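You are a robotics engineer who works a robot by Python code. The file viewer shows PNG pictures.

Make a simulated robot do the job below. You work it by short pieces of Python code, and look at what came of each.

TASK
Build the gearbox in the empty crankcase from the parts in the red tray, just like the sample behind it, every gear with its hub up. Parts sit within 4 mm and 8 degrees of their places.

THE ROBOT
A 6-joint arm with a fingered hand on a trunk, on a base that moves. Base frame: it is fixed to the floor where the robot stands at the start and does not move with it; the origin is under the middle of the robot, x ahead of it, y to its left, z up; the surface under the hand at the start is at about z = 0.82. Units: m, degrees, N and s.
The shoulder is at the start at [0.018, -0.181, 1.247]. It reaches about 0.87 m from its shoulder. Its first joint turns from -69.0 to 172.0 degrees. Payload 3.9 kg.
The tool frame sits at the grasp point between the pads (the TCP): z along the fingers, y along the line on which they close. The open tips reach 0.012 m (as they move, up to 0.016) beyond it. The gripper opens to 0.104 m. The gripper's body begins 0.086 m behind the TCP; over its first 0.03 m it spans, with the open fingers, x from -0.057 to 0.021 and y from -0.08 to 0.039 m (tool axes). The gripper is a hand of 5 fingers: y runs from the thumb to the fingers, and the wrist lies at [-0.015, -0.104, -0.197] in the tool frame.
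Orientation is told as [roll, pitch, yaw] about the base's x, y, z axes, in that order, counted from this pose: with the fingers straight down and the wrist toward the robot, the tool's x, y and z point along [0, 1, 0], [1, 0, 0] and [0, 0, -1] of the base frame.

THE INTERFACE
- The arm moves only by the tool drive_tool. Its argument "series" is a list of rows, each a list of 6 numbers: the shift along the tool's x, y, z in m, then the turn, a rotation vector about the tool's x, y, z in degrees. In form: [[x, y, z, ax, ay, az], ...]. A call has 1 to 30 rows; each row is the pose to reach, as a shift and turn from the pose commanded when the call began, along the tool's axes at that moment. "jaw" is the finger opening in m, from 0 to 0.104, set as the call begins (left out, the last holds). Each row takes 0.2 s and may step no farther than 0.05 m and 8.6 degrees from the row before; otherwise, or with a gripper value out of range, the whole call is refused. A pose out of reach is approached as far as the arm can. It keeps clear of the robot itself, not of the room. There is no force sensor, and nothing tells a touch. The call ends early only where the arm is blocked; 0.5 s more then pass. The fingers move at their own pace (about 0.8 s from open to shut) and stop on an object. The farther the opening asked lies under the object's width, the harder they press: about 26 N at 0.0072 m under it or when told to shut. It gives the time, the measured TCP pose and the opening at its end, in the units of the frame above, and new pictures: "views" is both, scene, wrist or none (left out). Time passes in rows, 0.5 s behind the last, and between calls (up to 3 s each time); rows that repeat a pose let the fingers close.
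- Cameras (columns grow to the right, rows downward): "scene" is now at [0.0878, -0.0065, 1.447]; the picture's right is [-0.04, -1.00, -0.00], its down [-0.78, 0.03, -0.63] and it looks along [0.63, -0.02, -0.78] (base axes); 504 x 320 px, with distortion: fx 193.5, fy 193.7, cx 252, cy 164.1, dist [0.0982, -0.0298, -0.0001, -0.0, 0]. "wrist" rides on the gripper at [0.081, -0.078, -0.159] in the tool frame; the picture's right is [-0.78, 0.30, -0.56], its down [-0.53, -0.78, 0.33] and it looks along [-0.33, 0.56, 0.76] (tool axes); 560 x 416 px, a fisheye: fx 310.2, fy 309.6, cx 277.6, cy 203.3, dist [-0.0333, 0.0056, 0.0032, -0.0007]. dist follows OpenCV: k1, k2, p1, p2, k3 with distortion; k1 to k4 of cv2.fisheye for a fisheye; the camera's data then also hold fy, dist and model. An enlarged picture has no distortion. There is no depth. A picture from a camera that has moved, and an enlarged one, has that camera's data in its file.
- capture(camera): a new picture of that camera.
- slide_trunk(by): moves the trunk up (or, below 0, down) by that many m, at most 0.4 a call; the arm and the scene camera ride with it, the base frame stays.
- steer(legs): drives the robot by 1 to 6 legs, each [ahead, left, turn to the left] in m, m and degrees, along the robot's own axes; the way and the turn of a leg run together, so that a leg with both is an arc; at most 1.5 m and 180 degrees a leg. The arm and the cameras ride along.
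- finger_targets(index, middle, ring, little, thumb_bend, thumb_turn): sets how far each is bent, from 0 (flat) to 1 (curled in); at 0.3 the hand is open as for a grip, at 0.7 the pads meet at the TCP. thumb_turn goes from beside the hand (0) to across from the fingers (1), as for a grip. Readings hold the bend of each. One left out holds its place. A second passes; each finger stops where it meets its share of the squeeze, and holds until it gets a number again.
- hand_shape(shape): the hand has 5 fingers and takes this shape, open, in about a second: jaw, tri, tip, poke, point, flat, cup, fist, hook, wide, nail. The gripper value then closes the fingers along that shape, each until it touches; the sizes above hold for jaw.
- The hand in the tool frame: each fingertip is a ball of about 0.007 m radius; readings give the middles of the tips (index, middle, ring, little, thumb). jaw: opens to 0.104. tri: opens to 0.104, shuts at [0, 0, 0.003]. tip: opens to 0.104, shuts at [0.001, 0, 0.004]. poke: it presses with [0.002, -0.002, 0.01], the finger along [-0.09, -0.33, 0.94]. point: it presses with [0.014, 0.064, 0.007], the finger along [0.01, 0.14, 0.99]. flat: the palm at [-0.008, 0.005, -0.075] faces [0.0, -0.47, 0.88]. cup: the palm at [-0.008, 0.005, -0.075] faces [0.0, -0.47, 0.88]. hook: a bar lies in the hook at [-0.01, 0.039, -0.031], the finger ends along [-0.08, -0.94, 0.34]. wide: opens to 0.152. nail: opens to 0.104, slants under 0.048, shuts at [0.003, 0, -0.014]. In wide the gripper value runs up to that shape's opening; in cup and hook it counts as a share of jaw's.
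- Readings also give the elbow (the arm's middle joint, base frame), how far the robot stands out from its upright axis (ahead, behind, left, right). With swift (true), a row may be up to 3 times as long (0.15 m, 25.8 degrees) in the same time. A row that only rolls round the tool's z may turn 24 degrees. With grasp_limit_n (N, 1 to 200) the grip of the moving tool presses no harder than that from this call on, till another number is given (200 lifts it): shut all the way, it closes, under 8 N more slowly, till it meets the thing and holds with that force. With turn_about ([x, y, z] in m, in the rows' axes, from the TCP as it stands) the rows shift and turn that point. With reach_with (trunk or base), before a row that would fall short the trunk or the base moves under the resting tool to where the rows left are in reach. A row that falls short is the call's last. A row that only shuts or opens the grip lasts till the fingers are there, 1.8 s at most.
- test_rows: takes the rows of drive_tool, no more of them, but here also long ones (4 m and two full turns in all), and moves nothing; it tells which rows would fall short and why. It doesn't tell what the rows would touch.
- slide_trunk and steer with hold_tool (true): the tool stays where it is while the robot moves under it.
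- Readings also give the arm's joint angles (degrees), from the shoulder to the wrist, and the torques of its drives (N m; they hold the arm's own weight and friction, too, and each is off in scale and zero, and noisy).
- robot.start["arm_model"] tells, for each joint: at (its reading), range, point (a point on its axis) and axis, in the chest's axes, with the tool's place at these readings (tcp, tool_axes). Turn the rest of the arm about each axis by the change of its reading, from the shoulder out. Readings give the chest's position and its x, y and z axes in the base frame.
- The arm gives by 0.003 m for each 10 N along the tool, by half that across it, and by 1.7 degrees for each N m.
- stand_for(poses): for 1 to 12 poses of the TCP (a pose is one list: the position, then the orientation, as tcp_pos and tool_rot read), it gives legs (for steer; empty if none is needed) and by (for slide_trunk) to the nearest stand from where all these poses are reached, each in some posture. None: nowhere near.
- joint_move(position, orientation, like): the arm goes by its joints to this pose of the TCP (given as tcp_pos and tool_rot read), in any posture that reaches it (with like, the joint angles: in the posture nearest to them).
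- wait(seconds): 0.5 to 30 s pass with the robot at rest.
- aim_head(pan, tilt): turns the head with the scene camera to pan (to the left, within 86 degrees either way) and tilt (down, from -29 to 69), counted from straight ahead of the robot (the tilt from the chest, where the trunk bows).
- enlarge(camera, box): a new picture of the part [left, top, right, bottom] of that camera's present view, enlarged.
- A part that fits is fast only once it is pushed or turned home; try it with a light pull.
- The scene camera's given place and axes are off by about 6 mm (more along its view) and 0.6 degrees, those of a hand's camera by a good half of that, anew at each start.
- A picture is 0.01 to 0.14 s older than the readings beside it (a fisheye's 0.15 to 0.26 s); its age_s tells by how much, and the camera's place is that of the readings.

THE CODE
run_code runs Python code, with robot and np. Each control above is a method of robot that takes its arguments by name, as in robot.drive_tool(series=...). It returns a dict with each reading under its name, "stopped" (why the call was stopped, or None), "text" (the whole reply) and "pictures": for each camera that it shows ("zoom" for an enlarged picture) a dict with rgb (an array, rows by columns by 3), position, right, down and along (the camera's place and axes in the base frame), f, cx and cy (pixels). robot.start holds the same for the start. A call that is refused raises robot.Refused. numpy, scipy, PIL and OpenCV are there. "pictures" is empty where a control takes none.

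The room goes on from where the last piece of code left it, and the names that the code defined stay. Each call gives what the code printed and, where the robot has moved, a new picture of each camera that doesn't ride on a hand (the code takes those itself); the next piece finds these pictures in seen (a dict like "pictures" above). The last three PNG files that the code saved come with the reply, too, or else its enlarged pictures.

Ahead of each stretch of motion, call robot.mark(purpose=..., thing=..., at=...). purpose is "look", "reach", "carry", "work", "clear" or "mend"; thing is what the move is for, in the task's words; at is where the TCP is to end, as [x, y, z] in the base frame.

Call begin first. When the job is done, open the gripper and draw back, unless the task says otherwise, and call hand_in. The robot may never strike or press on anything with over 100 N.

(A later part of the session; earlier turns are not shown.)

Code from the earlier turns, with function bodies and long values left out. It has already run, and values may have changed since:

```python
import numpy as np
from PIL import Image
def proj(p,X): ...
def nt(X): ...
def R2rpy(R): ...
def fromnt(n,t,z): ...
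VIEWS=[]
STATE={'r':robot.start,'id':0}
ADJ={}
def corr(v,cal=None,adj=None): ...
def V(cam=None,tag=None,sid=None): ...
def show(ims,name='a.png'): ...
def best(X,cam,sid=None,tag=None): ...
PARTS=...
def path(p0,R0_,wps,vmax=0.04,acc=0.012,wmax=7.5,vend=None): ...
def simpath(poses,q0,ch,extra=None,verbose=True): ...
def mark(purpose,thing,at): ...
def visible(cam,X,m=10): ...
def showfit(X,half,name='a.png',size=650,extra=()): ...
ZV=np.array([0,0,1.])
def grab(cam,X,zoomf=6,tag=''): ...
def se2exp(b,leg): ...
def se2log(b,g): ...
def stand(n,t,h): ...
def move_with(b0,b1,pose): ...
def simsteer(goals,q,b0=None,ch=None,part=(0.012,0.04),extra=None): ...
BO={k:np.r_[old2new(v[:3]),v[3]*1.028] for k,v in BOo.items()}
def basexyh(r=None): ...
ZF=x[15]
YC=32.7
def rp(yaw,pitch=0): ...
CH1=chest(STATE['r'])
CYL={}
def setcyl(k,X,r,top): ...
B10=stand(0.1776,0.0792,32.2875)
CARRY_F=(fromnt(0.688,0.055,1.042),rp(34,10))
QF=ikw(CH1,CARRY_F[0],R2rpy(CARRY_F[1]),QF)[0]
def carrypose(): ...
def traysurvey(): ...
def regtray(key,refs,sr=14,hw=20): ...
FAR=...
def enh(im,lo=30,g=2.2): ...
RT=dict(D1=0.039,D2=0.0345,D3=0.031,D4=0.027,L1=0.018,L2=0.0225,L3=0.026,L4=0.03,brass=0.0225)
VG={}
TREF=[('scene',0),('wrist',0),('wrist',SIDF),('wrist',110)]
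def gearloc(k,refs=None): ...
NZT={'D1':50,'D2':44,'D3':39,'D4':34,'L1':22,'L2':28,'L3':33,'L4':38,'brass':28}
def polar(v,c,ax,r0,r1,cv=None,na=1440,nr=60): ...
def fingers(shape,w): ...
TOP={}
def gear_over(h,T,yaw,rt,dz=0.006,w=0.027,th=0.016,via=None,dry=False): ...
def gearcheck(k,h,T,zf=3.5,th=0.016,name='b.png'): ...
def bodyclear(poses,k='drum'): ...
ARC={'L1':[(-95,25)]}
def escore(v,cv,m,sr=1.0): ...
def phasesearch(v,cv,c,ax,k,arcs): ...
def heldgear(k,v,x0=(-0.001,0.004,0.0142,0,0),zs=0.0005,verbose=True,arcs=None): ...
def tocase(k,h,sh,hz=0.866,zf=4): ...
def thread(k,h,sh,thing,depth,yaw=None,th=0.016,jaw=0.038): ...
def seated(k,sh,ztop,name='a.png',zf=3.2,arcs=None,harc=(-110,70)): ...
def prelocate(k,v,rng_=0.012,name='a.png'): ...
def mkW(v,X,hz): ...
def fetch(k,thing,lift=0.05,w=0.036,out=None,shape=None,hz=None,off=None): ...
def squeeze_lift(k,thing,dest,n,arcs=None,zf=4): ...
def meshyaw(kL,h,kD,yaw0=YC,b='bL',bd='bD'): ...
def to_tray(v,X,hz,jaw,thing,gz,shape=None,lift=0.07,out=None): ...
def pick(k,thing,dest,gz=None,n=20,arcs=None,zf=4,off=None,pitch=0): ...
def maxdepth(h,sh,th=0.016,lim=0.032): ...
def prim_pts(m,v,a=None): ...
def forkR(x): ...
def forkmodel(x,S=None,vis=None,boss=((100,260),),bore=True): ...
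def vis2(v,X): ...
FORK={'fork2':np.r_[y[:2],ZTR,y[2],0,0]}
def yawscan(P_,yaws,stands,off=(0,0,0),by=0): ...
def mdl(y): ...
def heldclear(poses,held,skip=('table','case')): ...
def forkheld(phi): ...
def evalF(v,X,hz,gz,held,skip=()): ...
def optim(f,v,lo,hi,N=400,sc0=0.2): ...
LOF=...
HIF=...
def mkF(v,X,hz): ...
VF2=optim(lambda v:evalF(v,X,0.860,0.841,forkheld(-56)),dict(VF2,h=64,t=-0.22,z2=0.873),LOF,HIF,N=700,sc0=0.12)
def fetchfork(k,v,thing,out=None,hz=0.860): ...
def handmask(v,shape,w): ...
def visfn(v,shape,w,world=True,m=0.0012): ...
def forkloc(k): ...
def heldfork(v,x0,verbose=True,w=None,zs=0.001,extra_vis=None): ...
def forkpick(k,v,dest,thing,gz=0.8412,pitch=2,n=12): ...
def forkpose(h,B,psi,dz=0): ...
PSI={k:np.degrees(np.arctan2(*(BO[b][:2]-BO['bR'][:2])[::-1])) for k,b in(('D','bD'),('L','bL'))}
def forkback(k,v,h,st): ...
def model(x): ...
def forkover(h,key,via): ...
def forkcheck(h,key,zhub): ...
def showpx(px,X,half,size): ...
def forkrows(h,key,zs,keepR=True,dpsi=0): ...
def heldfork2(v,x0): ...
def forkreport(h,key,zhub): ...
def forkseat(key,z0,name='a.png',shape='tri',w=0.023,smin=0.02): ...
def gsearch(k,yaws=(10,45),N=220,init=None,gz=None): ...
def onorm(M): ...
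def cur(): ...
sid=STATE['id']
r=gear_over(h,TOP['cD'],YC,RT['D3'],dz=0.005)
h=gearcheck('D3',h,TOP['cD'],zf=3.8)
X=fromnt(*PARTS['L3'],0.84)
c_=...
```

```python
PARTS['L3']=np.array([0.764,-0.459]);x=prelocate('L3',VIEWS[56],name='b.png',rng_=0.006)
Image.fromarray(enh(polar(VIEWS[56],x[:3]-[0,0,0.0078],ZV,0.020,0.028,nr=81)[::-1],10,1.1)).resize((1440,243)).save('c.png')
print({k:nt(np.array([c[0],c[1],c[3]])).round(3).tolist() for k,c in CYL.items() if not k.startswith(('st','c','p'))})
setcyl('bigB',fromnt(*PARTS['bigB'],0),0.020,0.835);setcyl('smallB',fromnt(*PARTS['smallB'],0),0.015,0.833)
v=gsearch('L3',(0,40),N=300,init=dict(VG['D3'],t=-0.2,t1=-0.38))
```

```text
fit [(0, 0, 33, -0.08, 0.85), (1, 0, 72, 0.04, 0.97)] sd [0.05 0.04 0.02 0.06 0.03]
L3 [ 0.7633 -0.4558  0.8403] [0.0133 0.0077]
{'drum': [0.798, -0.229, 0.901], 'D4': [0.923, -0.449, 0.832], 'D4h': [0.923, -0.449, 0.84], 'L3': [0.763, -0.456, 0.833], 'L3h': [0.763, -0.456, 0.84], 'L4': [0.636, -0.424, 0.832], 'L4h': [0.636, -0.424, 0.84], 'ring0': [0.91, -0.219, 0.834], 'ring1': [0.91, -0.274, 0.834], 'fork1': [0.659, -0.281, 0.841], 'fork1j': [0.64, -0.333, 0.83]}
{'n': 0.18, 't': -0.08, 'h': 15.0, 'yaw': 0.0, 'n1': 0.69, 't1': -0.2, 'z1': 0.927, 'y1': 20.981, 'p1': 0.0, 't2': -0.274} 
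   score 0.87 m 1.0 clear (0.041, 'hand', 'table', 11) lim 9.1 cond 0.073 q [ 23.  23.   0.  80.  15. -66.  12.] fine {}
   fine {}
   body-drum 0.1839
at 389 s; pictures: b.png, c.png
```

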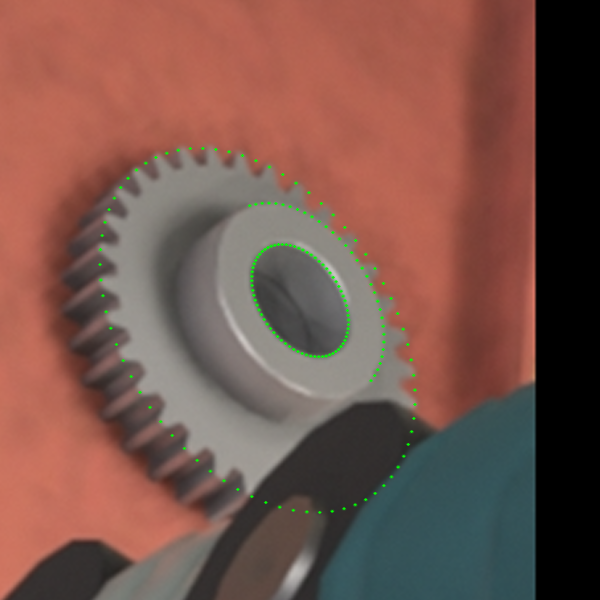

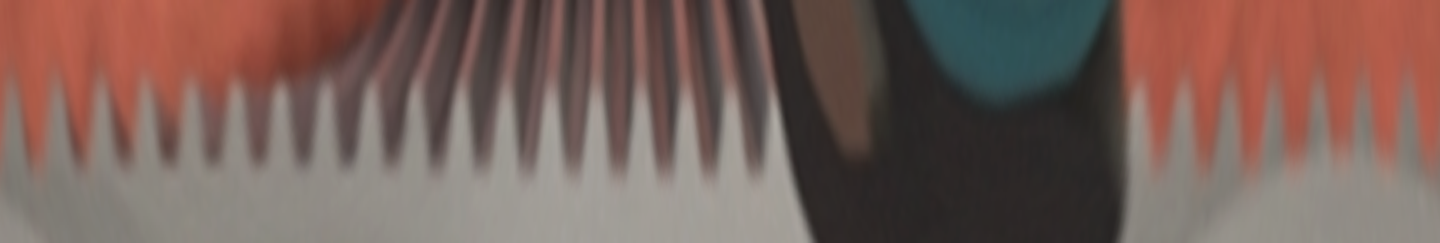

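```python
NZT['L3']=32;RT['L3']=0.02505;ARC['L3']=[(-125,32)]
fetch('L3','third light gear',w=0.034)
x=gearloc('L3')
```

```text
fine {'cD': (0.0065, 'middle', 0)}
('OK', [26, -6, 0, 132, -5, -109, -5])
rows 11 err 0.0 clear (0.055, 'fore', 'stack', 5) lim 6.4 step 15.8 cond 0.069 qend [  26.   -6.    0.  132.   -5. -109.   -5.]
t 391.8 nt [0.6919 0.0558 1.0441] rot [-0.5, -10.0, 33.6] w 0.0333 q [27.2, -7.7, 0.0, 130.7, -6.9, -108.8, -6.3] stop None
   read-cmd [1.7 0.3 2.1] fk-cmd [1.8 0.7 4.3] [-0.38 -0.34 -0.42] tq [15.98, -1.02, -0.48, 2.41, -0.44, 0.73, -0.1]
legs [[-0.032, -0.157, -17.148]] clear (0.04, 'hand', 'shelf') part (0.028, 'card') nmax 0.185 tcp end [ 0.6635 -0.2522  1.0473]
t 393.9 nt [ 0.6639 -0.2515  1.0444] rot [-0.4, -9.9, 16.2] w 0.0333 q [27.3, -7.5, 0.0, 130.6, -6.7, -108.9, -6.2] stop None
   base 0.1787 -0.0745 14.804517186716991 miss [-2.3  5.2 -0.2] read-cmd [ 2.6 -1.3  2.4] fk-cmd [ 2.3 -0.   4.5] [ -0.    -10.     16.517]
rows 12 err 0.0 clear (0.054, 'hand', 'bin', 11) lim 7.7 step 6.8 cond 0.072 qend [ 24.  25.   0.  82.  16. -69.  12.]
t 396.6 nt [ 0.7635 -0.4638  0.8498] rot [-0.4, 0.1, -0.3] w 0.0333 q [24.3, 25.0, 0.0, 83.5, 15.6, -70.5, 12.4] stop None
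   read-cmd [ 0.9 -4.3  3.8] fk-cmd [ 0.9 -5.4  7. ] [-0.62 -0.04 -0.45] tq [16.8, 5.9, -0.56, 4.51, -1.25, 0.73, -0.1]
('scene', 0) 227 [ 3.7767 -3.4695]
('wrist', 0) 241 [ 3.8552 -3.7437]
('wrist', 89) 220 [ 4.0064 -5.3258]
('wrist', 110) 194 [ 2.9813 -3.4345]
('wrist', 264) [ 3.16 -1.85 -2.57] [-0.367  0.611  0.04 ] med 0.162
   rebase [ 0.47 -2.69  5.2 ] [-0.56 -0.05 -0.44]
   fit [(0, 0, 25, 1.16, 0.4), (1, 0, 23, -0.16, 0.87), (2, 0, 69, -0.15, 0.67)] sd [0.02 0.02 0.02 0.02 0.01]
L3 [ 0.7631 -0.4559  0.8403] [0.0134 0.0078]
at 397 s; pictures: scene, a.png
```

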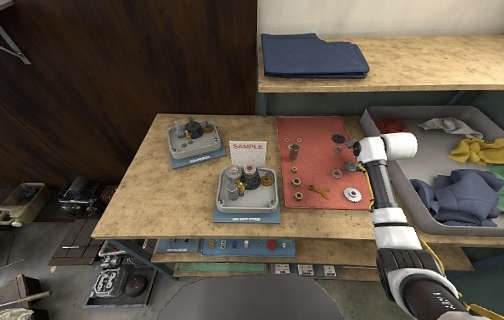

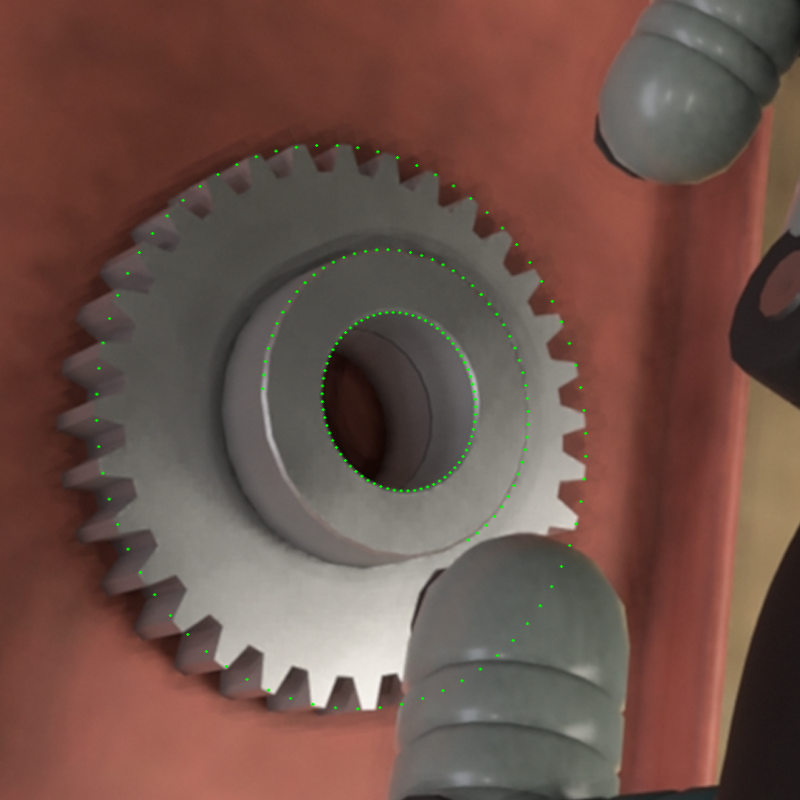

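```python
h=pick('L3','third light gear',BO['bL'][:3]+[0,0,0.055],gz=0.8240,n=16,zf=4.2,pitch=3)
```

```text
rows 4 err 0.0 clear (0.043, 'hand', 'table', 3) lim 46.8 step 3.3 cond 0.126 qend [ 21.  24.   0.  81.  15. -62.  12.]
t 398.4 nt [ 0.7651 -0.4605  0.8249] rot [0.2, -2.7, 0.1] w 0.0337 q [21.8, 24.0, 0.0, 81.6, 15.1, -63.2, 12.3] stop None
   read-cmd [ 1.3 -0.7  0.8] fk-cmd [ 2.8 -1.   3.2] [0.13 0.09 0.13] tq [14.97, 4.75, -0.61, 3.73, -0.92, 0.28, -0.15]
t 399.7 nt [ 0.7649 -0.4605  0.8253] rot [0.2, -2.6, 0.1] w 0.0206 q [21.8, 24.0, 0.0, 81.7, 15.1, -63.4, 12.3] stop None
   read-cmd [ 1.1 -0.7  1.2] fk-cmd [ 2.4 -1.   3.4] [0.12 0.19 0.13] tq [14.67, 4.91, -0.69, 3.6, -0.87, 0.46, -0.11]
   tips [[0.0027, 0.0172, -0.0129], [-0.0093, -0.0043, -0.0514], [0.0016, -0.0191, -0.0142]] [0.72, 0.96, 0.98, 0.99, 0.5, 1.0]
   squeezed 0.0202 0.0365 14.75
t 401.3 nt [ 0.7651 -0.4592  0.8431] rot [0.2, -2.6, 0.1] w 0.0194 q [22.2, 24.8, 0.0, 84.3, 15.5, -66.2, 13.0] stop None
   read-cmd [ 1.1  0.6 -1. ] fk-cmd [2.  0.7 1.2] [0.11 0.09 0.04] tq [16.88, 6.32, -0.64, 4.96, -1.2, 0.74, -0.02]
   lifted 0.0194 [[0.0027, 0.0172, -0.0129], [0.0025, -0.0193, -0.0147]] 17.32
   fit [(0, 0, 17, 0.35, 0.47), (1, 0, 50, -0.23, 0.88), (2, 0, 25, -0.02, 1.0), (3, 0, 81, 0.11, 0.74)] sd [0.06 0.06 0.12 1.78 1.79 1.17]
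   in hand (y,x,up) [-0.41  3.36 13.89] tilt [ 0.79 -1.1 ] phase 0.22
at 402 s; pictures: scene, a.png
```

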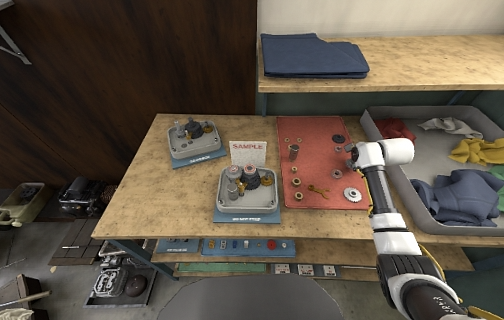

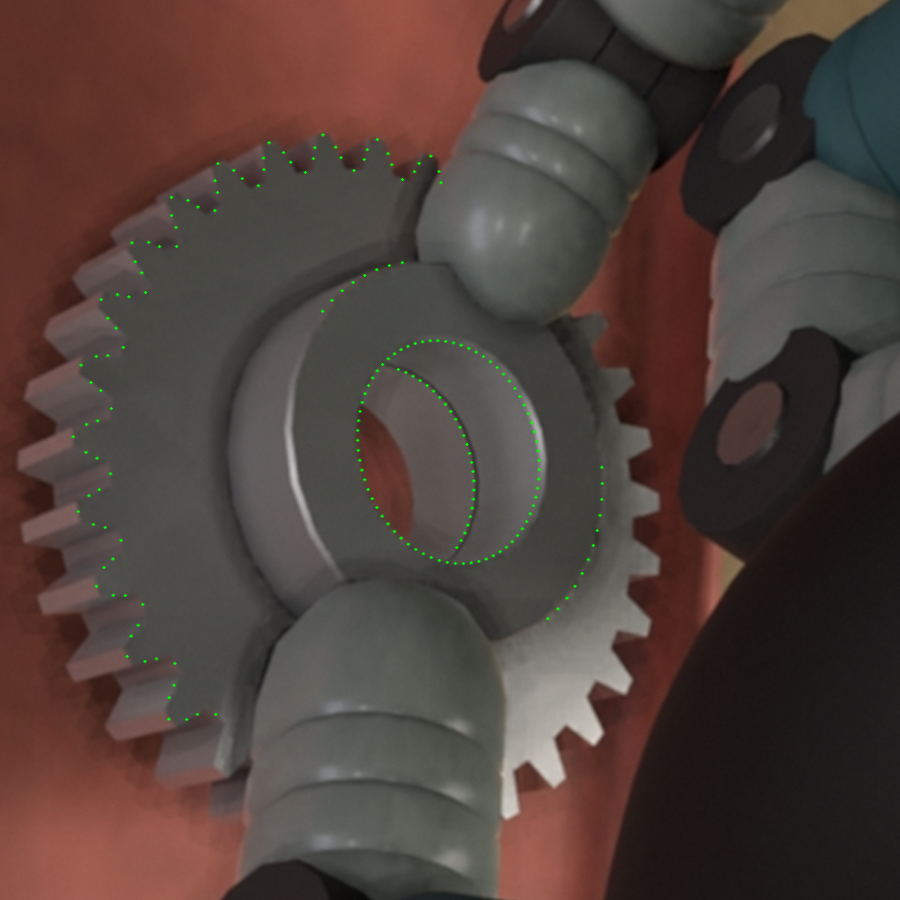

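```python
sid=STATE['id'];traysurvey();regtray(('wrist',sid),TREF);ims=[]
for k in('bigB','smallB'):
    X=fromnt(*PARTS[k],0.833)
    if visible('wrist',X,20): FAR[k]=grab('wrist',X,5,'far');ims.append(FAR[k]['rgb'])
show(ims,'c.png')
h=tocase('L3',h,'cL',zf=4.2,hz=0.87)
mark('carry','third light gear',TOP['cL'])
yw=meshyaw('L3',h,'D3');print(yw)
r=gear_over(h,TOP['cL'],yw,RT['L3'],dz=0.005);print(r['grip_width'])
h=gearcheck('L3',h,TOP['cL'],zf=4.2);yw=meshyaw('L3',h,'D3',yaw0=yw);print(yw,R2rpy(cur()[1]))
```

```text
('scene', 0) 431 [-1.5536 -0.0902]
('wrist', 0) 424 [-1.4273 -0.4655]
('wrist', 89) 313 [-1.456  -0.0027]
('wrist', 110) 286 [-1.4141 -0.5584]
('wrist', 269) [-0.66 -1.54  0.57] [-0.083 -0.228 -0.013] med 0.143
   fine {}
rows 12 err 0.0 clear (0.056, 'hand', 'bin', 0) lim 6.4 step 6.9 cond 0.069 qend [  26.   -6.    0.  132.   -5. -109.   -5.]
t 404.7 nt [ 0.6599 -0.2509  1.0407] rot [0.1, -10.2, 16.3] w 0.0193 q [26.0, -6.4, 0.0, 131.8, -5.1, -108.7, -5.2] stop None
   read-cmd [ 1.   0.5 -1.3] fk-cmd [ 0.7 -1.4  0.9] [-0.03 -0.22 -0.21] tq [16.16, -0.5, -0.43, 2.62, -0.39, 0.88, -0.06]
legs [[0.033, 0.152, 17.492]] clear (0.045, 'hand', 'shelf') part (0.026, 'card') nmax 0.184 tcp end [0.6879 0.0558 1.0439]
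t 406.7 nt [0.6922 0.0535 1.0402] rot [0.3, -9.9, 33.9] w 0.0193 q [26.1, -6.4, 0.0, 131.8, -4.9, -109.0, -5.2] stop None
   base 0.1799 0.0799 32.23069419463337 miss [ 1.9  0.3 -0.1] read-cmd [ 1.2 -1.6 -1.8] fk-cmd [ 0.3 -0.7  1. ] [ -0.     -10.      33.9454]
0.0193
('wrist', 272) ('scene', 0) 316 [1.7093 0.1801]
('wrist', 272) ('wrist', 8) 299 [1.716  0.1801]
('wrist', 272) [ 0.85  2.41 -0.07] [0.039 0.019 0.164] med 0.065
   rebase [-0.21 -2.34 -0.55] [ 0.14 -0.02 -0.09]
   fit [(0, 0, 34, 0.15, 1.0), (1, 0, 27, 0.0, 0.81)] sd [0.06 0.05]
   top cL -bore [-0.06  0.25 76.5 ] change [-0.04  0.26  0.  ]
   fit [(0, 0, 17, -0.04, 0.88), (1, 0, 72, -0.07, 0.93), (2, 0, 24, -0.01, 0.92), (3, 0, 75, 0.12, 0.84)] sd [0.05 0.05 0.1  1.66 1.66 1.01]
   in hand (y,x,up) [ 0.06  3.84 13.85] tilt [ 1.28 -2.33] phase 10.16
35.77669103076455
   fine {'cL': (0.004, 'held', 72)}
rows 12 err 0.0 clear (0.074, 'fore', 'stack', 3) part (0.037, 'card', 0) lim 7.6 step 10.6 cond 0.073 q [ 58. -12.   0.  48. -12. -67.   5.]
rows 12 err 0.0 clear (0.074, 'fore', 'stack', 3) lim 7.6 step 10.6 cond 0.073 qend [ 58. -12.   0.  48. -12. -67.   5.]
t 409.9 nt [0.8867 0.2378 0.9507] rot [-2.2, -1.1, 35.6] w 0.0189 q [57.5, -12.8, 0.0, 49.5, -12.8, -67.8, 4.7] stop None
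   read-cmd [-0.8  1.3  0.6] fk-cmd [-1.   1.8  2.4] [-0.03  0.09 -0.08] tq [25.93, -1.93, -0.45, 5.6, -1.24, 0.86, -0.06]
0.0189
('wrist', 274) ('scene', 0) 90 [-0.     2.258]
('wrist', 274) ('wrist', 8) 160 [0.069  2.4123]
('wrist', 274) [-1.03  1.53 -2.14] [ 0.023 -0.004  0.137] med 0.05
   rebase [-2.64 -0.88  0.41] [ 0.11 -0.   -0.09]
   fit [(0, 0, 17, -0.02, 0.94), (1, 0, 64, 0.07, 0.98), (2, 0, 23, -0.04, 0.74), (3, 0, 70, -0.1, 0.84)] sd [0.06 0.06 0.11 1.73 1.7  1.14]
   in hand (y,x,up) [ 0.48  2.68 13.76] tilt [ 2.34 -1.38] phase 10.04
   bottom-top [-1.69 -1.96  5.39] tilt [0.3  1.28]
35.90414830894054 [-2.2447 -1.3433 35.7152]
at 410 s; pictures: scene, c.png, a.png, b.png
```

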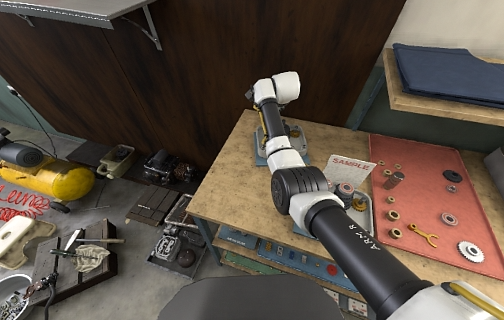

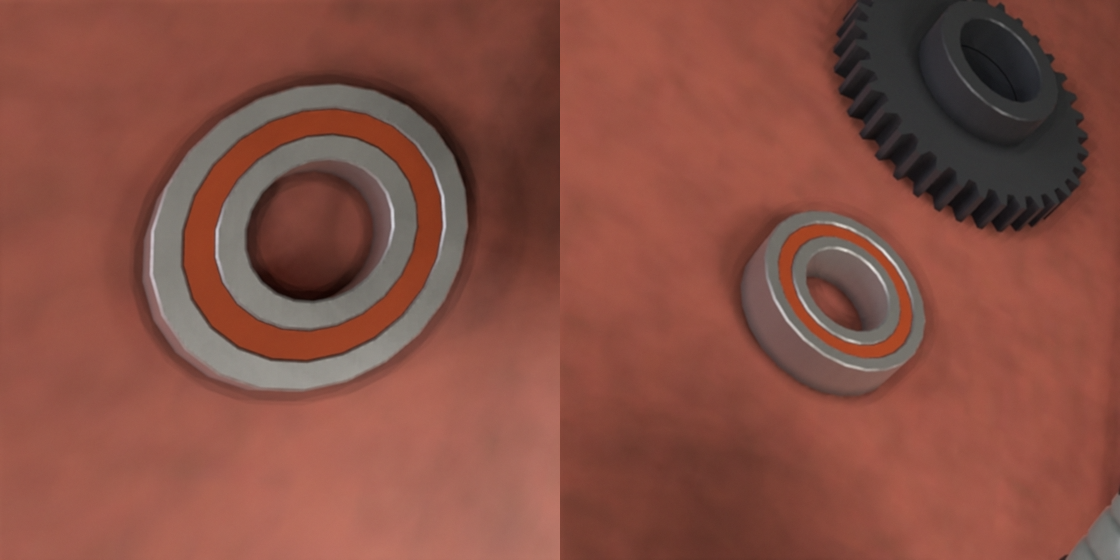

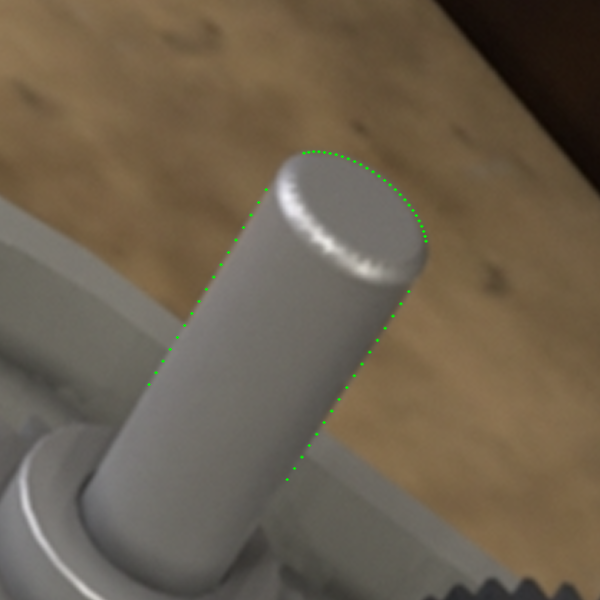

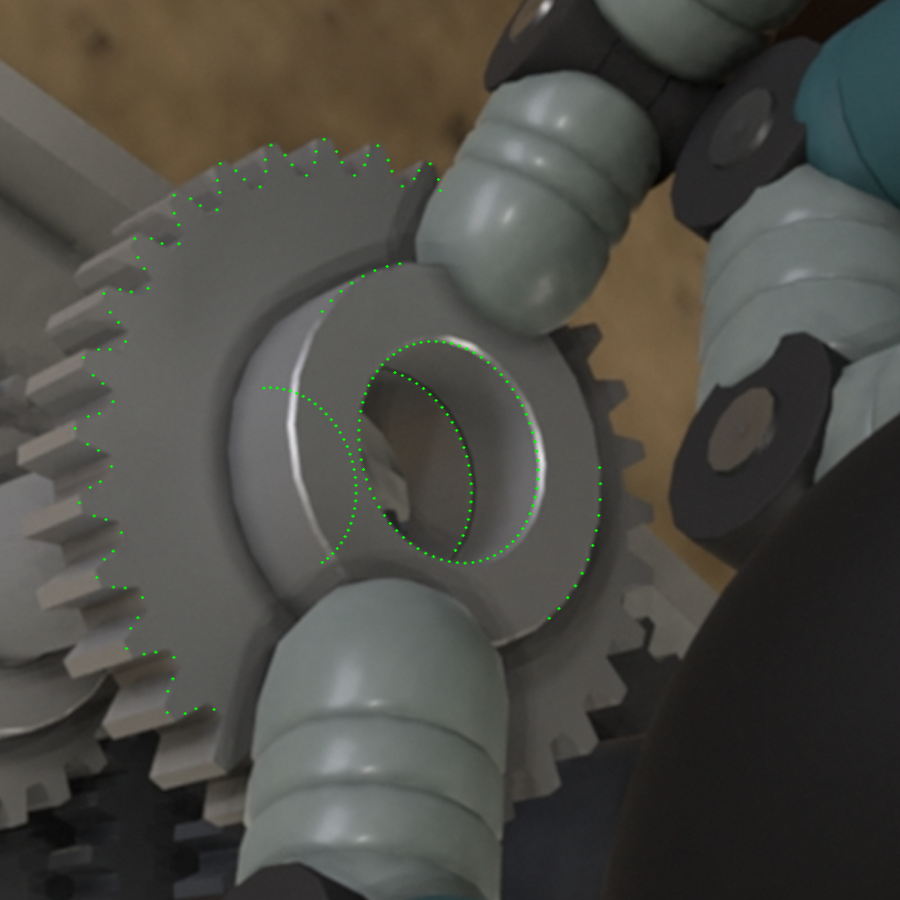

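```python
if thread('L3',h,'cL','third light gear',maxdepth(h,'cL'),yaw=yw): x=seated('L3','cL',0.048,zf=3.8,arcs=[(-110,60)])
```

```text
depth 0.023000000000000003
rows 4 err 0.0 clear (0.096, 'hand', 'case', 3) lim 10.6 step 1.0 cond 0.079 qend [ 57. -12.   0.  48. -12. -65.   5.]
t 411.7 nt [0.8885 0.2388 0.9386] rot [-2.2, -1.2, 35.6] w 0.0189 q [57.7, -12.6, 0.0, 46.6, -12.9, -65.1, 5.3] stop None
   read-cmd [ 1.8  1.5 -0.5] fk-cmd [2.5 2.7 0.6] [-0.12  0.03 -0.23] tq [26.15, -2.05, -0.4, 5.64, -1.26, 0.72, -0.1]
   torque change -0.92
rows 3 err 0.0 clear (0.079, 'hand', 'case', 2) lim 10.7 step 1.0 cond 0.076 qend [ 56. -12.   0.  46. -13. -63.   5.]
t 412.6 nt [0.8896 0.2391 0.9215] rot [-2.2, -1.2, 35.6] w 0.0189 q [56.9, -12.5, 0.0, 44.9, -13.1, -62.6, 5.7] stop None
   read-cmd [ 2.8  2.  -0.6] fk-cmd [1.9 3.  0.9] [-0.08  0.02 -0.22] tq [26.98, -1.74, -0.58, 5.32, -1.33, 0.92, -0.04]
   torque change -0.09
t 413.9 nt [0.8888 0.238  0.9219] rot [-2.2, -1.2, 35.6] w 0.0373 q [57.0, -12.5, 0.0, 44.8, -13.1, -62.6, 5.7] stop None
   read-cmd [ 2.2  0.8 -0.2] fk-cmd [2.  3.1 1.5] [-0.09 -0.01 -0.2 ] tq [25.52, -2.06, -0.51, 4.76, -1.2, 0.67, -0.08]
('wrist', 278) ('scene', 0) 68 [-0.5885 -0.6033]
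('wrist', 278) ('wrist', 8) 137 [-0.7479 -0.2238]
('wrist', 278) [-0.49 -1.2   0.6 ] [-0.13   0.037  0.139] med 0.062
   rebase [ 0.28  0.93 -0.39] [-0.    0.03 -0.19]
   fit [(0, 0, 32, -0.17, 0.75), (1, 0, 73, -0.23, 0.85)] sd [0.08 0.03 0.13 1.09]
   seated L3 xy [-0.18  0.33] hub top above floor 47.46 phase 4.5
at 414 s; pictures: scene, a.png
```

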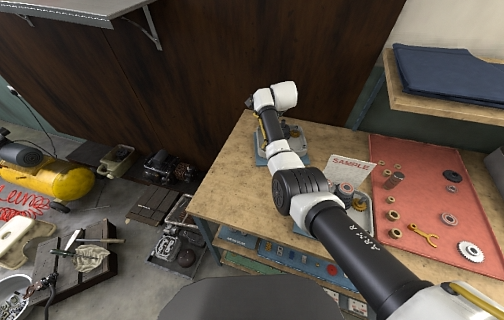

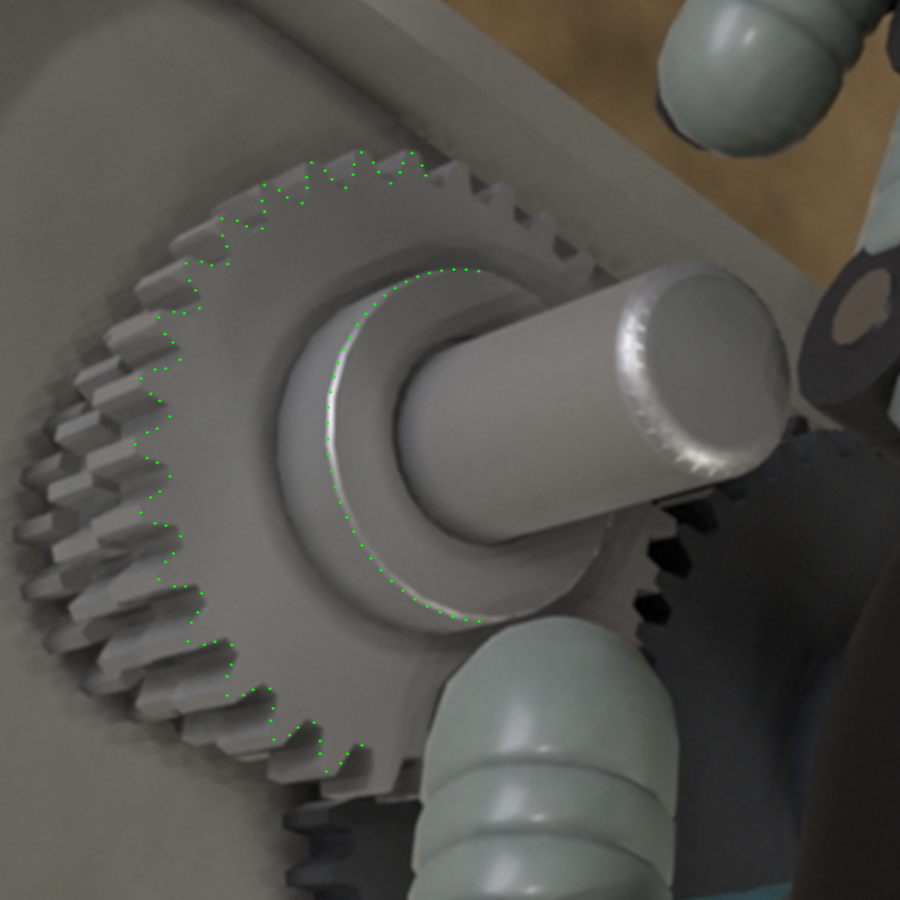

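```python
setcyl('pL3',BO['bL'],0.025,ZF+0.040)
X=FORK['fork1'][:3]
LO1=dict(LOF,yaw=-46,n1=0.58,y0=-45,y1=-50,t0=-0.4,n0=0.5,z0=0.95);HI1=dict(HIF,yaw=-43,h=55,y1=10,z1=0.98,n1=0.72)
VF1=optim(lambda v:evalF(v,X,0.860,0.841,forkheld(-56),skip=('fork1','fork1j')),dict(VF2,n=0.06,t=-0.08,h=30,yaw=-44,n0=0.6,t0=-0.23,z0=1.03,y0=0,p0=6,n1=0.64,t1=-0.28,z1=0.93,y1=-35,p1=2),LO1,HI1,N=700,sc0=0.15)
hf=np.r_[0.0004,-0.0007,-0.0178,np.radians([-57,3.2,-2.3])]
pH,RH=forkpose(hf,BO['bR'][:3],PSI['L'],0.086);pL,RL=forkpose(hf,BO['bR'][:3],PSI['L'],0.040);print(R2rpy(RH))
res=[]
for n_ in(0.178,0.12):
  for t_ in(-0.1,-0.05,0,0.05,0.1,0.15):
    for h_ in(35,45,55,65):
        ST=stand(n_,t_,h_);c0=move_with(B10,ST,CARRY_F);ch=move_with(B10,ST,CH1)
        W=[(fromnt(0.79,0.17,1.03),RH,0.05),(pH+[0,0,0.022],RH,0.02),(pL,RL)]
        ps=path(*c0,W);s=simpath(ps,QF,ch,verbose=False)
        if s['err']<1e-3: res.append((round(min(s['clear'][0]/0.03,s['cond']/0.055,(s['lim'])/6,(s['Q'][:,1].min()+19)/5),2),(n_,t_,h_),s['clear'],round(s['lim'],1),round(s['cond'],3),s['q'].round(0).astype(int).tolist(),len(ps),round(s['step'],1)))
for a in sorted(res,key=lambda a:-a[0])[:10]: print(a)
```

```text
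{'n': 0.177, 't': 0.05, 'h': 18.981, 'yaw': -43.856, 'n0': 0.674, 't0': -0.115, 'z0': 1.021, 'y0': 13.274, 'p0': 11.112, 'n1': 0.665, 't1': -0.217, 'z1': 0.922, 'y1': -19.772, 'p1': 0.0, 'n2': 0.78, 't2': -0.285, 'z2': 0.887, 'y2': 2.085} 
  score 1.03 [1.25 2.36 1.68 6.09 3.84 1.07 1.   1.69 1.87] (0.025, 'fe', 'stack', 9) held (0.018, 'card', 0) q [  8.  15.   0. 103. -18. -92.  60.] fine {} rows 10 step 7.5
[ -2.2988  -3.1941 116.3497]
(np.float64(0.72), (0.12, 0.05, 65), (0.029, 'elbow', 'stack', 2), np.float64(6.2), np.float64(0.04), [52, 41, 0, 47, 65, -91, -74], 13, np.float64(19.6))
(0.57, (0.178, 0.15, 45), (0.017, 'elbow', 'stack', 4), np.float64(5.7), np.float64(0.062), [50, 26, 0, 61, 59, -101, -73], 15, np.float64(13.4))
(np.float64(0.53), (0.12, 0.15, 55), (0.045, 'elbow', 'stack', 3), np.float64(6.2), np.float64(0.029), [58, 37, 0, 39, 60, -96, -84], 14, np.float64(18.1))
(np.float64(0.38), (0.178, 0, 45), (0.014, 'elbow', 'stack', 6), np.float64(6.5), np.float64(0.021), [69, 9, 0, 30, 43, -87, -78], 15, np.float64(18.9))
(np.float64(0.36), (0.12, 0, 65), (0.024, 'elbow', 'stack', 3), np.float64(6.4), np.float64(0.02), [63, 34, 0, 32, 55, -88, -79], 13, np.float64(18.3))
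(0.33, (0.178, 0.1, 45), (0.01, 'elbow', 'stack', 5), np.float64(5.3), np.float64(0.063), [54, 20, 0, 56, 53, -98, -73], 15, np.float64(14.0))
(np.float64(0.32), (0.178, 0.1, 35), (0.027, 'elbow', 'stack', 7), np.float64(2.1), np.float64(0.018), [70, 7, 0, 28, 43, -91, -85], 16, np.float64(19.4))
(0.3, (0.178, 0.05, 45), (0.009, 'elbow', 'stack', 6), np.float64(5.9), np.float64(0.051), [59, 14, 0, 47, 47, -94, -75], 15, np.float64(15.7))
(np.float64(0.26), (0.12, 0.1, 55), (0.041, 'elbow', 'stack', 3), np.float64(6.3), np.float64(0.014), [66, 31, 0, 29, 53, -92, -86], 14, np.float64(18.9))
(np.float64(0.24), (0.178, 0.15, 35), (0.027, 'elbow', 'stack', 7), np.float64(1.4), np.float64(0.04), [63, 12, 0, 41, 46, -98, -83], 16, np.float64(17.2))
at 414 s; pictures: none, as the robot has not moved
```

```python
def placeW(v,pH,RH,pL):
    return [(fromnt(v['n0'],v['t0'],v['z0']),rp(v['y0'],v['p0']),0.06),(pH+[0,0,0.024],RH,0.022),(pL,RH)]
def evalP(v,pH,RH,pL,held):
    ST=stand(v['n'],v['t'],v['h']);c0=move_with(B10,ST,CARRY_F);ch=move_with(B10,ST,CH1);W=placeW(v,pH,RH,pL)
    ps=path(*c0,W,vmax=0.03,acc=0.03);s=simpath(ps,QF,ch,verbose=False)
    if s['err']>1e-3: return -3-s['err'],s
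    pd=path(*c0,W[:2],vmax=0.015,acc=0.015,wmax=4);hc=heldclear(pd,held)
    ms=[s['clear'][0]/0.03,(s['lim']-2)/4.2,(s['cond']-0.015)/0.04,(s['Q'][:,1].min()+19)/5,hc[0]/0.02,(30-s['step'])/14]
    s.update(hc=hc,ms=np.round(ms,2));travel=np.hypot(v['t']-0.05,v['n']-0.178)+abs(v['h']-20)*0.003+len(ps)*0.02
    return min(ms+[1])+0.1*np.minimum(ms,1).mean()-0.15*travel,s
LOP=dict(n=0.08,t=-0.1,h=30,n0=0.68,t0=0.05,z0=1.0,y0=50,p0=-10);HIP=dict(n=0.178,t=0.25,h=68,n0=0.86,t0=0.3,z0=1.12,y0=116,p0=10)
VP1=optim(lambda v:evalP(v,pH,RH,pL,forkheld(-57)),dict(n=0.16,t=0.15,h=52,n0=0.78,t0=0.18,z0=1.05,y0=85,p0=4),LOP,HIP,N=600)
def evalF2(v):
    f,s=evalF(v,X,0.860,0.841,forkheld(-56),skip=('fork1','fork1j'))
    return (f-max(0,0.033-s['clear'][0])*20-max(0,0.024-s['hc'][0])*20 if 'hc' in s else f),s
VF1=optim(evalF2,VF1,LO1,HI1,N=400,sc0=0.1)
```

```text
{'n': 0.146, 't': 0.138, 'h': 53.347, 'n0': 0.816, 't0': 0.163, 'z0': 1.001, 'y0': 83.253, 'p0': 7.091} 
  score 1.03 [1.   1.59 1.   5.34 8.35 1.02] (0.03, 'elbow', 'stack', 2) held (0.167, 'sample', 13) q [ 49.  35.   0.  56.  64. -97. -75.] fine None rows 14 step 15.8
{'n': 0.18, 't': 0.05, 'h': 11.22, 'yaw': -43.185, 'n0': 0.666, 't0': -0.162, 'z0': 1.021, 'y0': 6.117, 'p0': 11.999, 'n1': 0.669, 't1': -0.213, 'z1': 0.94, 'y1': -12.914, 'p1': 3.08, 'n2': 0.806, 't2': -0.281, 'z2': 0.889, 'y2': -15.203} 
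  score 0.95 [1.45 3.1  1.93 5.7  2.75 1.07 2.83 1.47 1.79] (0.029, 'fe', 'stack', 8) held (0.051, 'sample', 9) q [ 15.   4.   0.  98. -26. -87.  50.] fine {} rows 9 step 8.5
at 414 s; pictures: none, as the robot has not moved
```

```python
fetchfork('fork1',VF1,'upper shift fork')
x=forkloc('fork1')
```

```text
fine {'cL': (0.0067, 'middle', 0), 'cR': (0.0135, 'thumb', 0)}
rows 11 err 0.0 clear (0.076, 'fore', 'stack', 5) lim 6.5 step 15.6 cond 0.069 qend [  26.   -6.    0.  132.   -5. -109.   -5.]
t 417.2 nt [0.6941 0.0561 1.044 ] rot [-0.3, -9.8, 34.2] w 0.0373 q [27.1, -7.2, 0.0, 130.7, -5.8, -109.1, -6.2] stop None
   read-cmd [3.2 0.3 2. ] fk-cmd [5.2 2.2 2.5] [-0.47 -0.04  0.32] tq [15.92, -0.76, -0.35, 2.41, -0.36, 0.73, -0.05]
legs [[-0.007, -0.029, -21.009]] clear (0.048, 'hand', 'shelf') part (0.026, 'card') nmax 0.182 tcp end [ 0.6506 -0.153   1.0455]
t 419.3 nt [ 0.649  -0.1589  1.0432] rot [-0.2, -9.5, 12.8] w 0.0373 q [27.2, -7.0, 0.0, 130.6, -5.7, -109.2, -6.1] stop None
   base 0.1764 0.0514 10.737900167944272 miss [-3.6  0.7 -0.5] read-cmd [ 7.7 -1.   1.2] fk-cmd [ 6.  -0.6  3.6] [  0.     -10.      12.4498]
rows 11 err 0.0 clear (0.038, 'cam', 'card', 10) part (0.045, 'sample', 14) lim 9.7 step 7.0 cond 0.074 q [ 17.   3.   0.  98. -26. -90.  48.]
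rows 12 err 0.0 clear (0.038, 'cam', 'card', 11) lim 9.6 step 6.9 cond 0.074 qend [ 17.   3.   0.  98. -26. -90.  48.]
t 423.3 nt [ 0.6637 -0.2832  0.8603] rot [-0.3, 0.0, -43.1] w 0.0316 q [17.5, 3.1, 0.0, 98.1, -26.3, -90.1, 47.7] stop None
   read-cmd [ 5.2 -2.4  0.3] fk-cmd [ 2.9 -2.4  2.8] [-0.41  0.07  0.19] tq [15.24, 0.99, -0.58, 4.68, -1.58, 0.57, -0.06]
('scene', 0) 358 [ 2.2602 -5.5623]
('wrist', 0) 376 [ 2.4478 -5.9358]
('wrist', 89) 302 [ 1.9184 -5.7751]
('wrist', 110) 237 [ 1.5418 -5.2486]
('wrist', 283) [-1.57 -4.65  0.14] [ 0.141  0.364 -0.278] med 0.155
   rebase [ 4.86 -0.73  1.4 ] [-0.43  0.12  0.17]
   fit [(0, 0, 21, -0.26, 0.81), (1, 0, 24, -0.1, 1.0), (3, 0, 20, 0.09, 0.95), (4, 0, 14, -0.41, 1.0), (5, 0, 62, -0.33, 0.71), (6, 0, 72, 0.45, 0.83)] sd [0.02 0.02 0.53]
fork1 moved [ 0.01 -0.12] -99.4
at 424 s; pictures: scene, a.png
```

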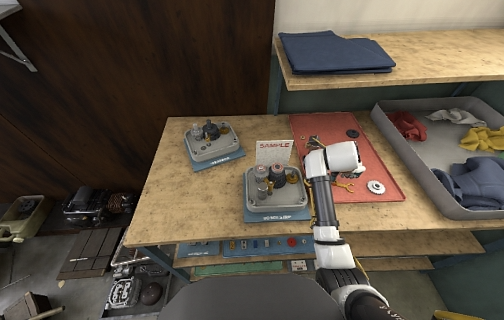

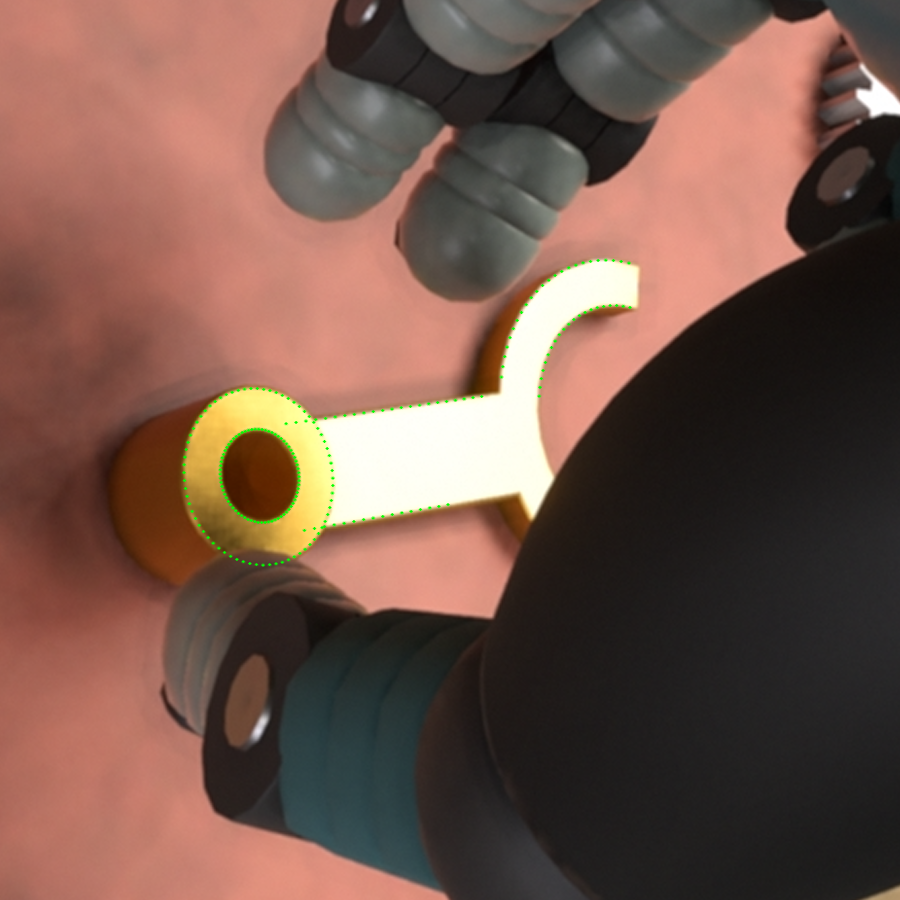

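```python
h=forkpick('fork1',VF1,BO['bR'][:3]+[0,0,0.058],'upper shift fork')
for k in('fork1','fork1j'): CYL.pop(k,None)
pH,RH=forkpose(h,BO['bR'][:3],PSI['L'],0.086);pL,RL=forkpose(h,BO['bR'][:3],PSI['L'],0.040);print(R2rpy(RH))
VP1=optim(lambda v:evalP(v,pH,RH,pL,forkheld(np.degrees(h[3]))),VP1,LOP,HIP,N=200,sc0=0.05)
simsteer([stand(VP1['n'],VP1['t'],VP1['h'])],QF,ch=move_with(B10,basexyh(),CH1),part=(0.02,0.08))
```

```text
rows 4 err 0.0 clear (0.021, 'fe', 'stack', 3) lim 25.3 step 2.1 cond 0.135 qend [ 15.   2.   0.  97. -28. -85.  50.]
t 425.1 nt [ 0.6602 -0.281   0.8426] rot [-0.1, -1.8, -42.9] w 0.0316 q [14.8, 2.1, 0.0, 97.3, -28.5, -85.7, 49.5] stop None
   read-cmd [ 1.4 -0.9  1.4] fk-cmd [-1.3 -1.2  3.3] [-0.   0.1  0.2] tq [14.17, 1.02, -0.59, 5.09, -1.54, 0.49, -0.05]
t 426.4 nt [ 0.6601 -0.2809  0.8425] rot [-0.2, -1.7, -42.9] w 0.0106 q [14.8, 2.1, 0.0, 97.3, -28.5, -85.7, 49.5] stop None
   read-cmd [ 1.3 -0.9  1.3] fk-cmd [-1.3 -1.2  3.3] [-0.   0.1  0.2] tq [14.25, 0.57, -0.58, 4.98, -1.65, 0.53, -0.07]
   tips [[0.0085, 0.008, 0.0041], [-0.0088, 0.0117, 0.0038], [0.0011, -0.0142, 0.0015]] [0.69, 0.67, 0.97, 0.97, 0.64, 1.0]
0.01 [[0.0085, 0.008, 0.0041], [-0.0088, 0.0117, 0.0038], [-0.0004, -0.0131, 0.0021]] 14.62
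t 428.2 nt [ 0.6591 -0.2815  0.8687] rot [0.1, -1.8, -43.0] w 0.0094 q [16.4, 2.3, 0.0, 100.4, -28.2, -89.9, 47.2] stop None
   read-cmd [ 0.5 -1.6  1.5] fk-cmd [-2.3 -1.9  3.1] [-0.02  0.2   0.2 ] tq [15.27, 0.95, -0.57, 4.6, -1.59, 0.56, -0.09]
   lifted 0.0091
   fit [(0, 0, 2, 0.88, 0.5), (1, 0, 14, -0.21, 0.57), (4, 0, 2, 0.24, 0.5), (5, 0, 18, -0.65, 0.67), (6, 0, 72, 0.31, 1.0), (7, 0, 15, 0.12, 1.0)] sd [0.16 0.13 0.26 1.44 3.96 2.55]
   fork in hand (y,x,up) [  0.33  -1.57 -18.26] yaw -62.6 tilt [ 3.59 -5.22]
[ -5.2097  -3.57   122.0484]
{'n': 0.148, 't': 0.132, 'h': 53.251, 'n0': 0.812, 't0': 0.155, 'z0': 1.0, 'y0': 78.204, 'p0': 7.091} 
  score 1.03 [1.   1.58 1.02 5.29 7.95 1.06] (0.03, 'elbow', 'stack', 2) held (0.159, 'sample', 13) q [ 49.  35.   0.  56.  65. -98. -80.] fine None rows 15 step 15.1
legs [[0.002, 0.088, 42.513]] clear (0.06, 'hand', 'shelf') part (0.014, 'card') nmax 0.176 tcp end [0.633  0.2917 1.042 ]
at 429 s; pictures: scene, a.png
```

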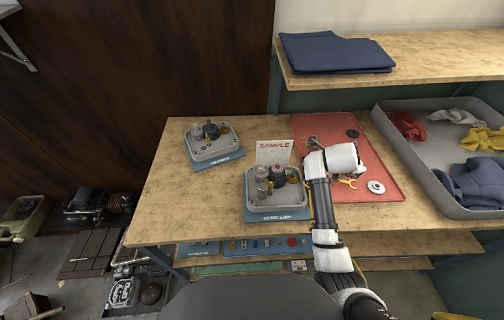

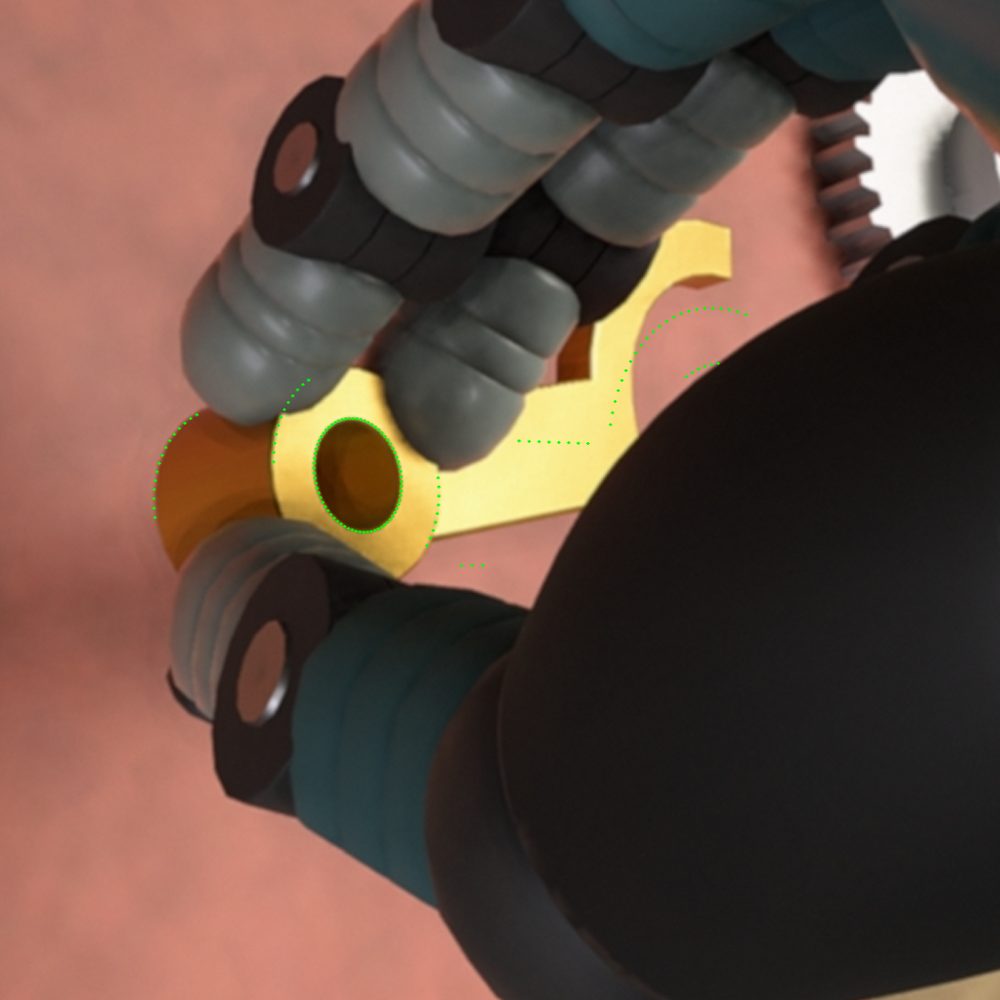

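```python
hv=V('wrist','hand',STATE['id'])[-1]
h=heldfork(hv,np.r_[h[:3],np.radians([-50,3.5,-3])]);showfit(h[:3]+forkR(h)@[0.025,0,0.006],0.045,size=1000)
pH,RH=forkpose(h,BO['bR'][:3],PSI['L'],0.086);pL,RL=forkpose(h,BO['bR'][:3],PSI['L'],0.040);print(R2rpy(RH))
VP1=optim(lambda v:evalP(v,pH,RH,pL,forkheld(np.degrees(h[3]))),VP1,LOP,HIP,N=300,sc0=0.05)
held=[[a[0],a[1],0.022,a[3]] for a in forkheld(np.degrees(h[3]))]
b0=basexyh();b1=stand(VP1['n'],VP1['t'],VP1['h']);lg=np.array(se2log(b0,b1))
print(heldclear([move_with(b0,se2exp(b0,lg*a),carrypose()) for a in np.linspace(0,1,30)],held))
```

```text
fit [(0, 0, 23, -0.07, 1.0), (1, 0, 2, 0.37, 1.0), (3, 0, 1, -0.5, 1.0), (4, 0, 8, -0.35, 1.0), (5, 0, 18, -0.62, 0.72), (6, 0, 72, 0.26, 1.0), (7, 0, 15, -0.19, 0.87)] sd [0.13 0.12 0.22 1.02 2.92 2.59]
   fork in hand (y,x,up) [  0.47  -1.77 -18.58] yaw -53.83 tilt [ 3.57 -5.09]
[ -5.075   -3.5513 113.2737]
{'n': 0.159, 't': 0.068, 'h': 47.111, 'n0': 0.802, 't0': 0.113, 'z0': 1.013, 'y0': 75.431, 'p0': 8.292} 
  score 1.04 [1.   1.71 1.18 5.13 5.95 1.03] (0.03, 'wr', 'shelf', 5) held (0.119, 'card', 7) q [ 55.  19.   0.  54.  51. -93. -72.] fine None rows 13 step 15.6
(0.016, 'card', 17)
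at 429 s; pictures: a.png
```

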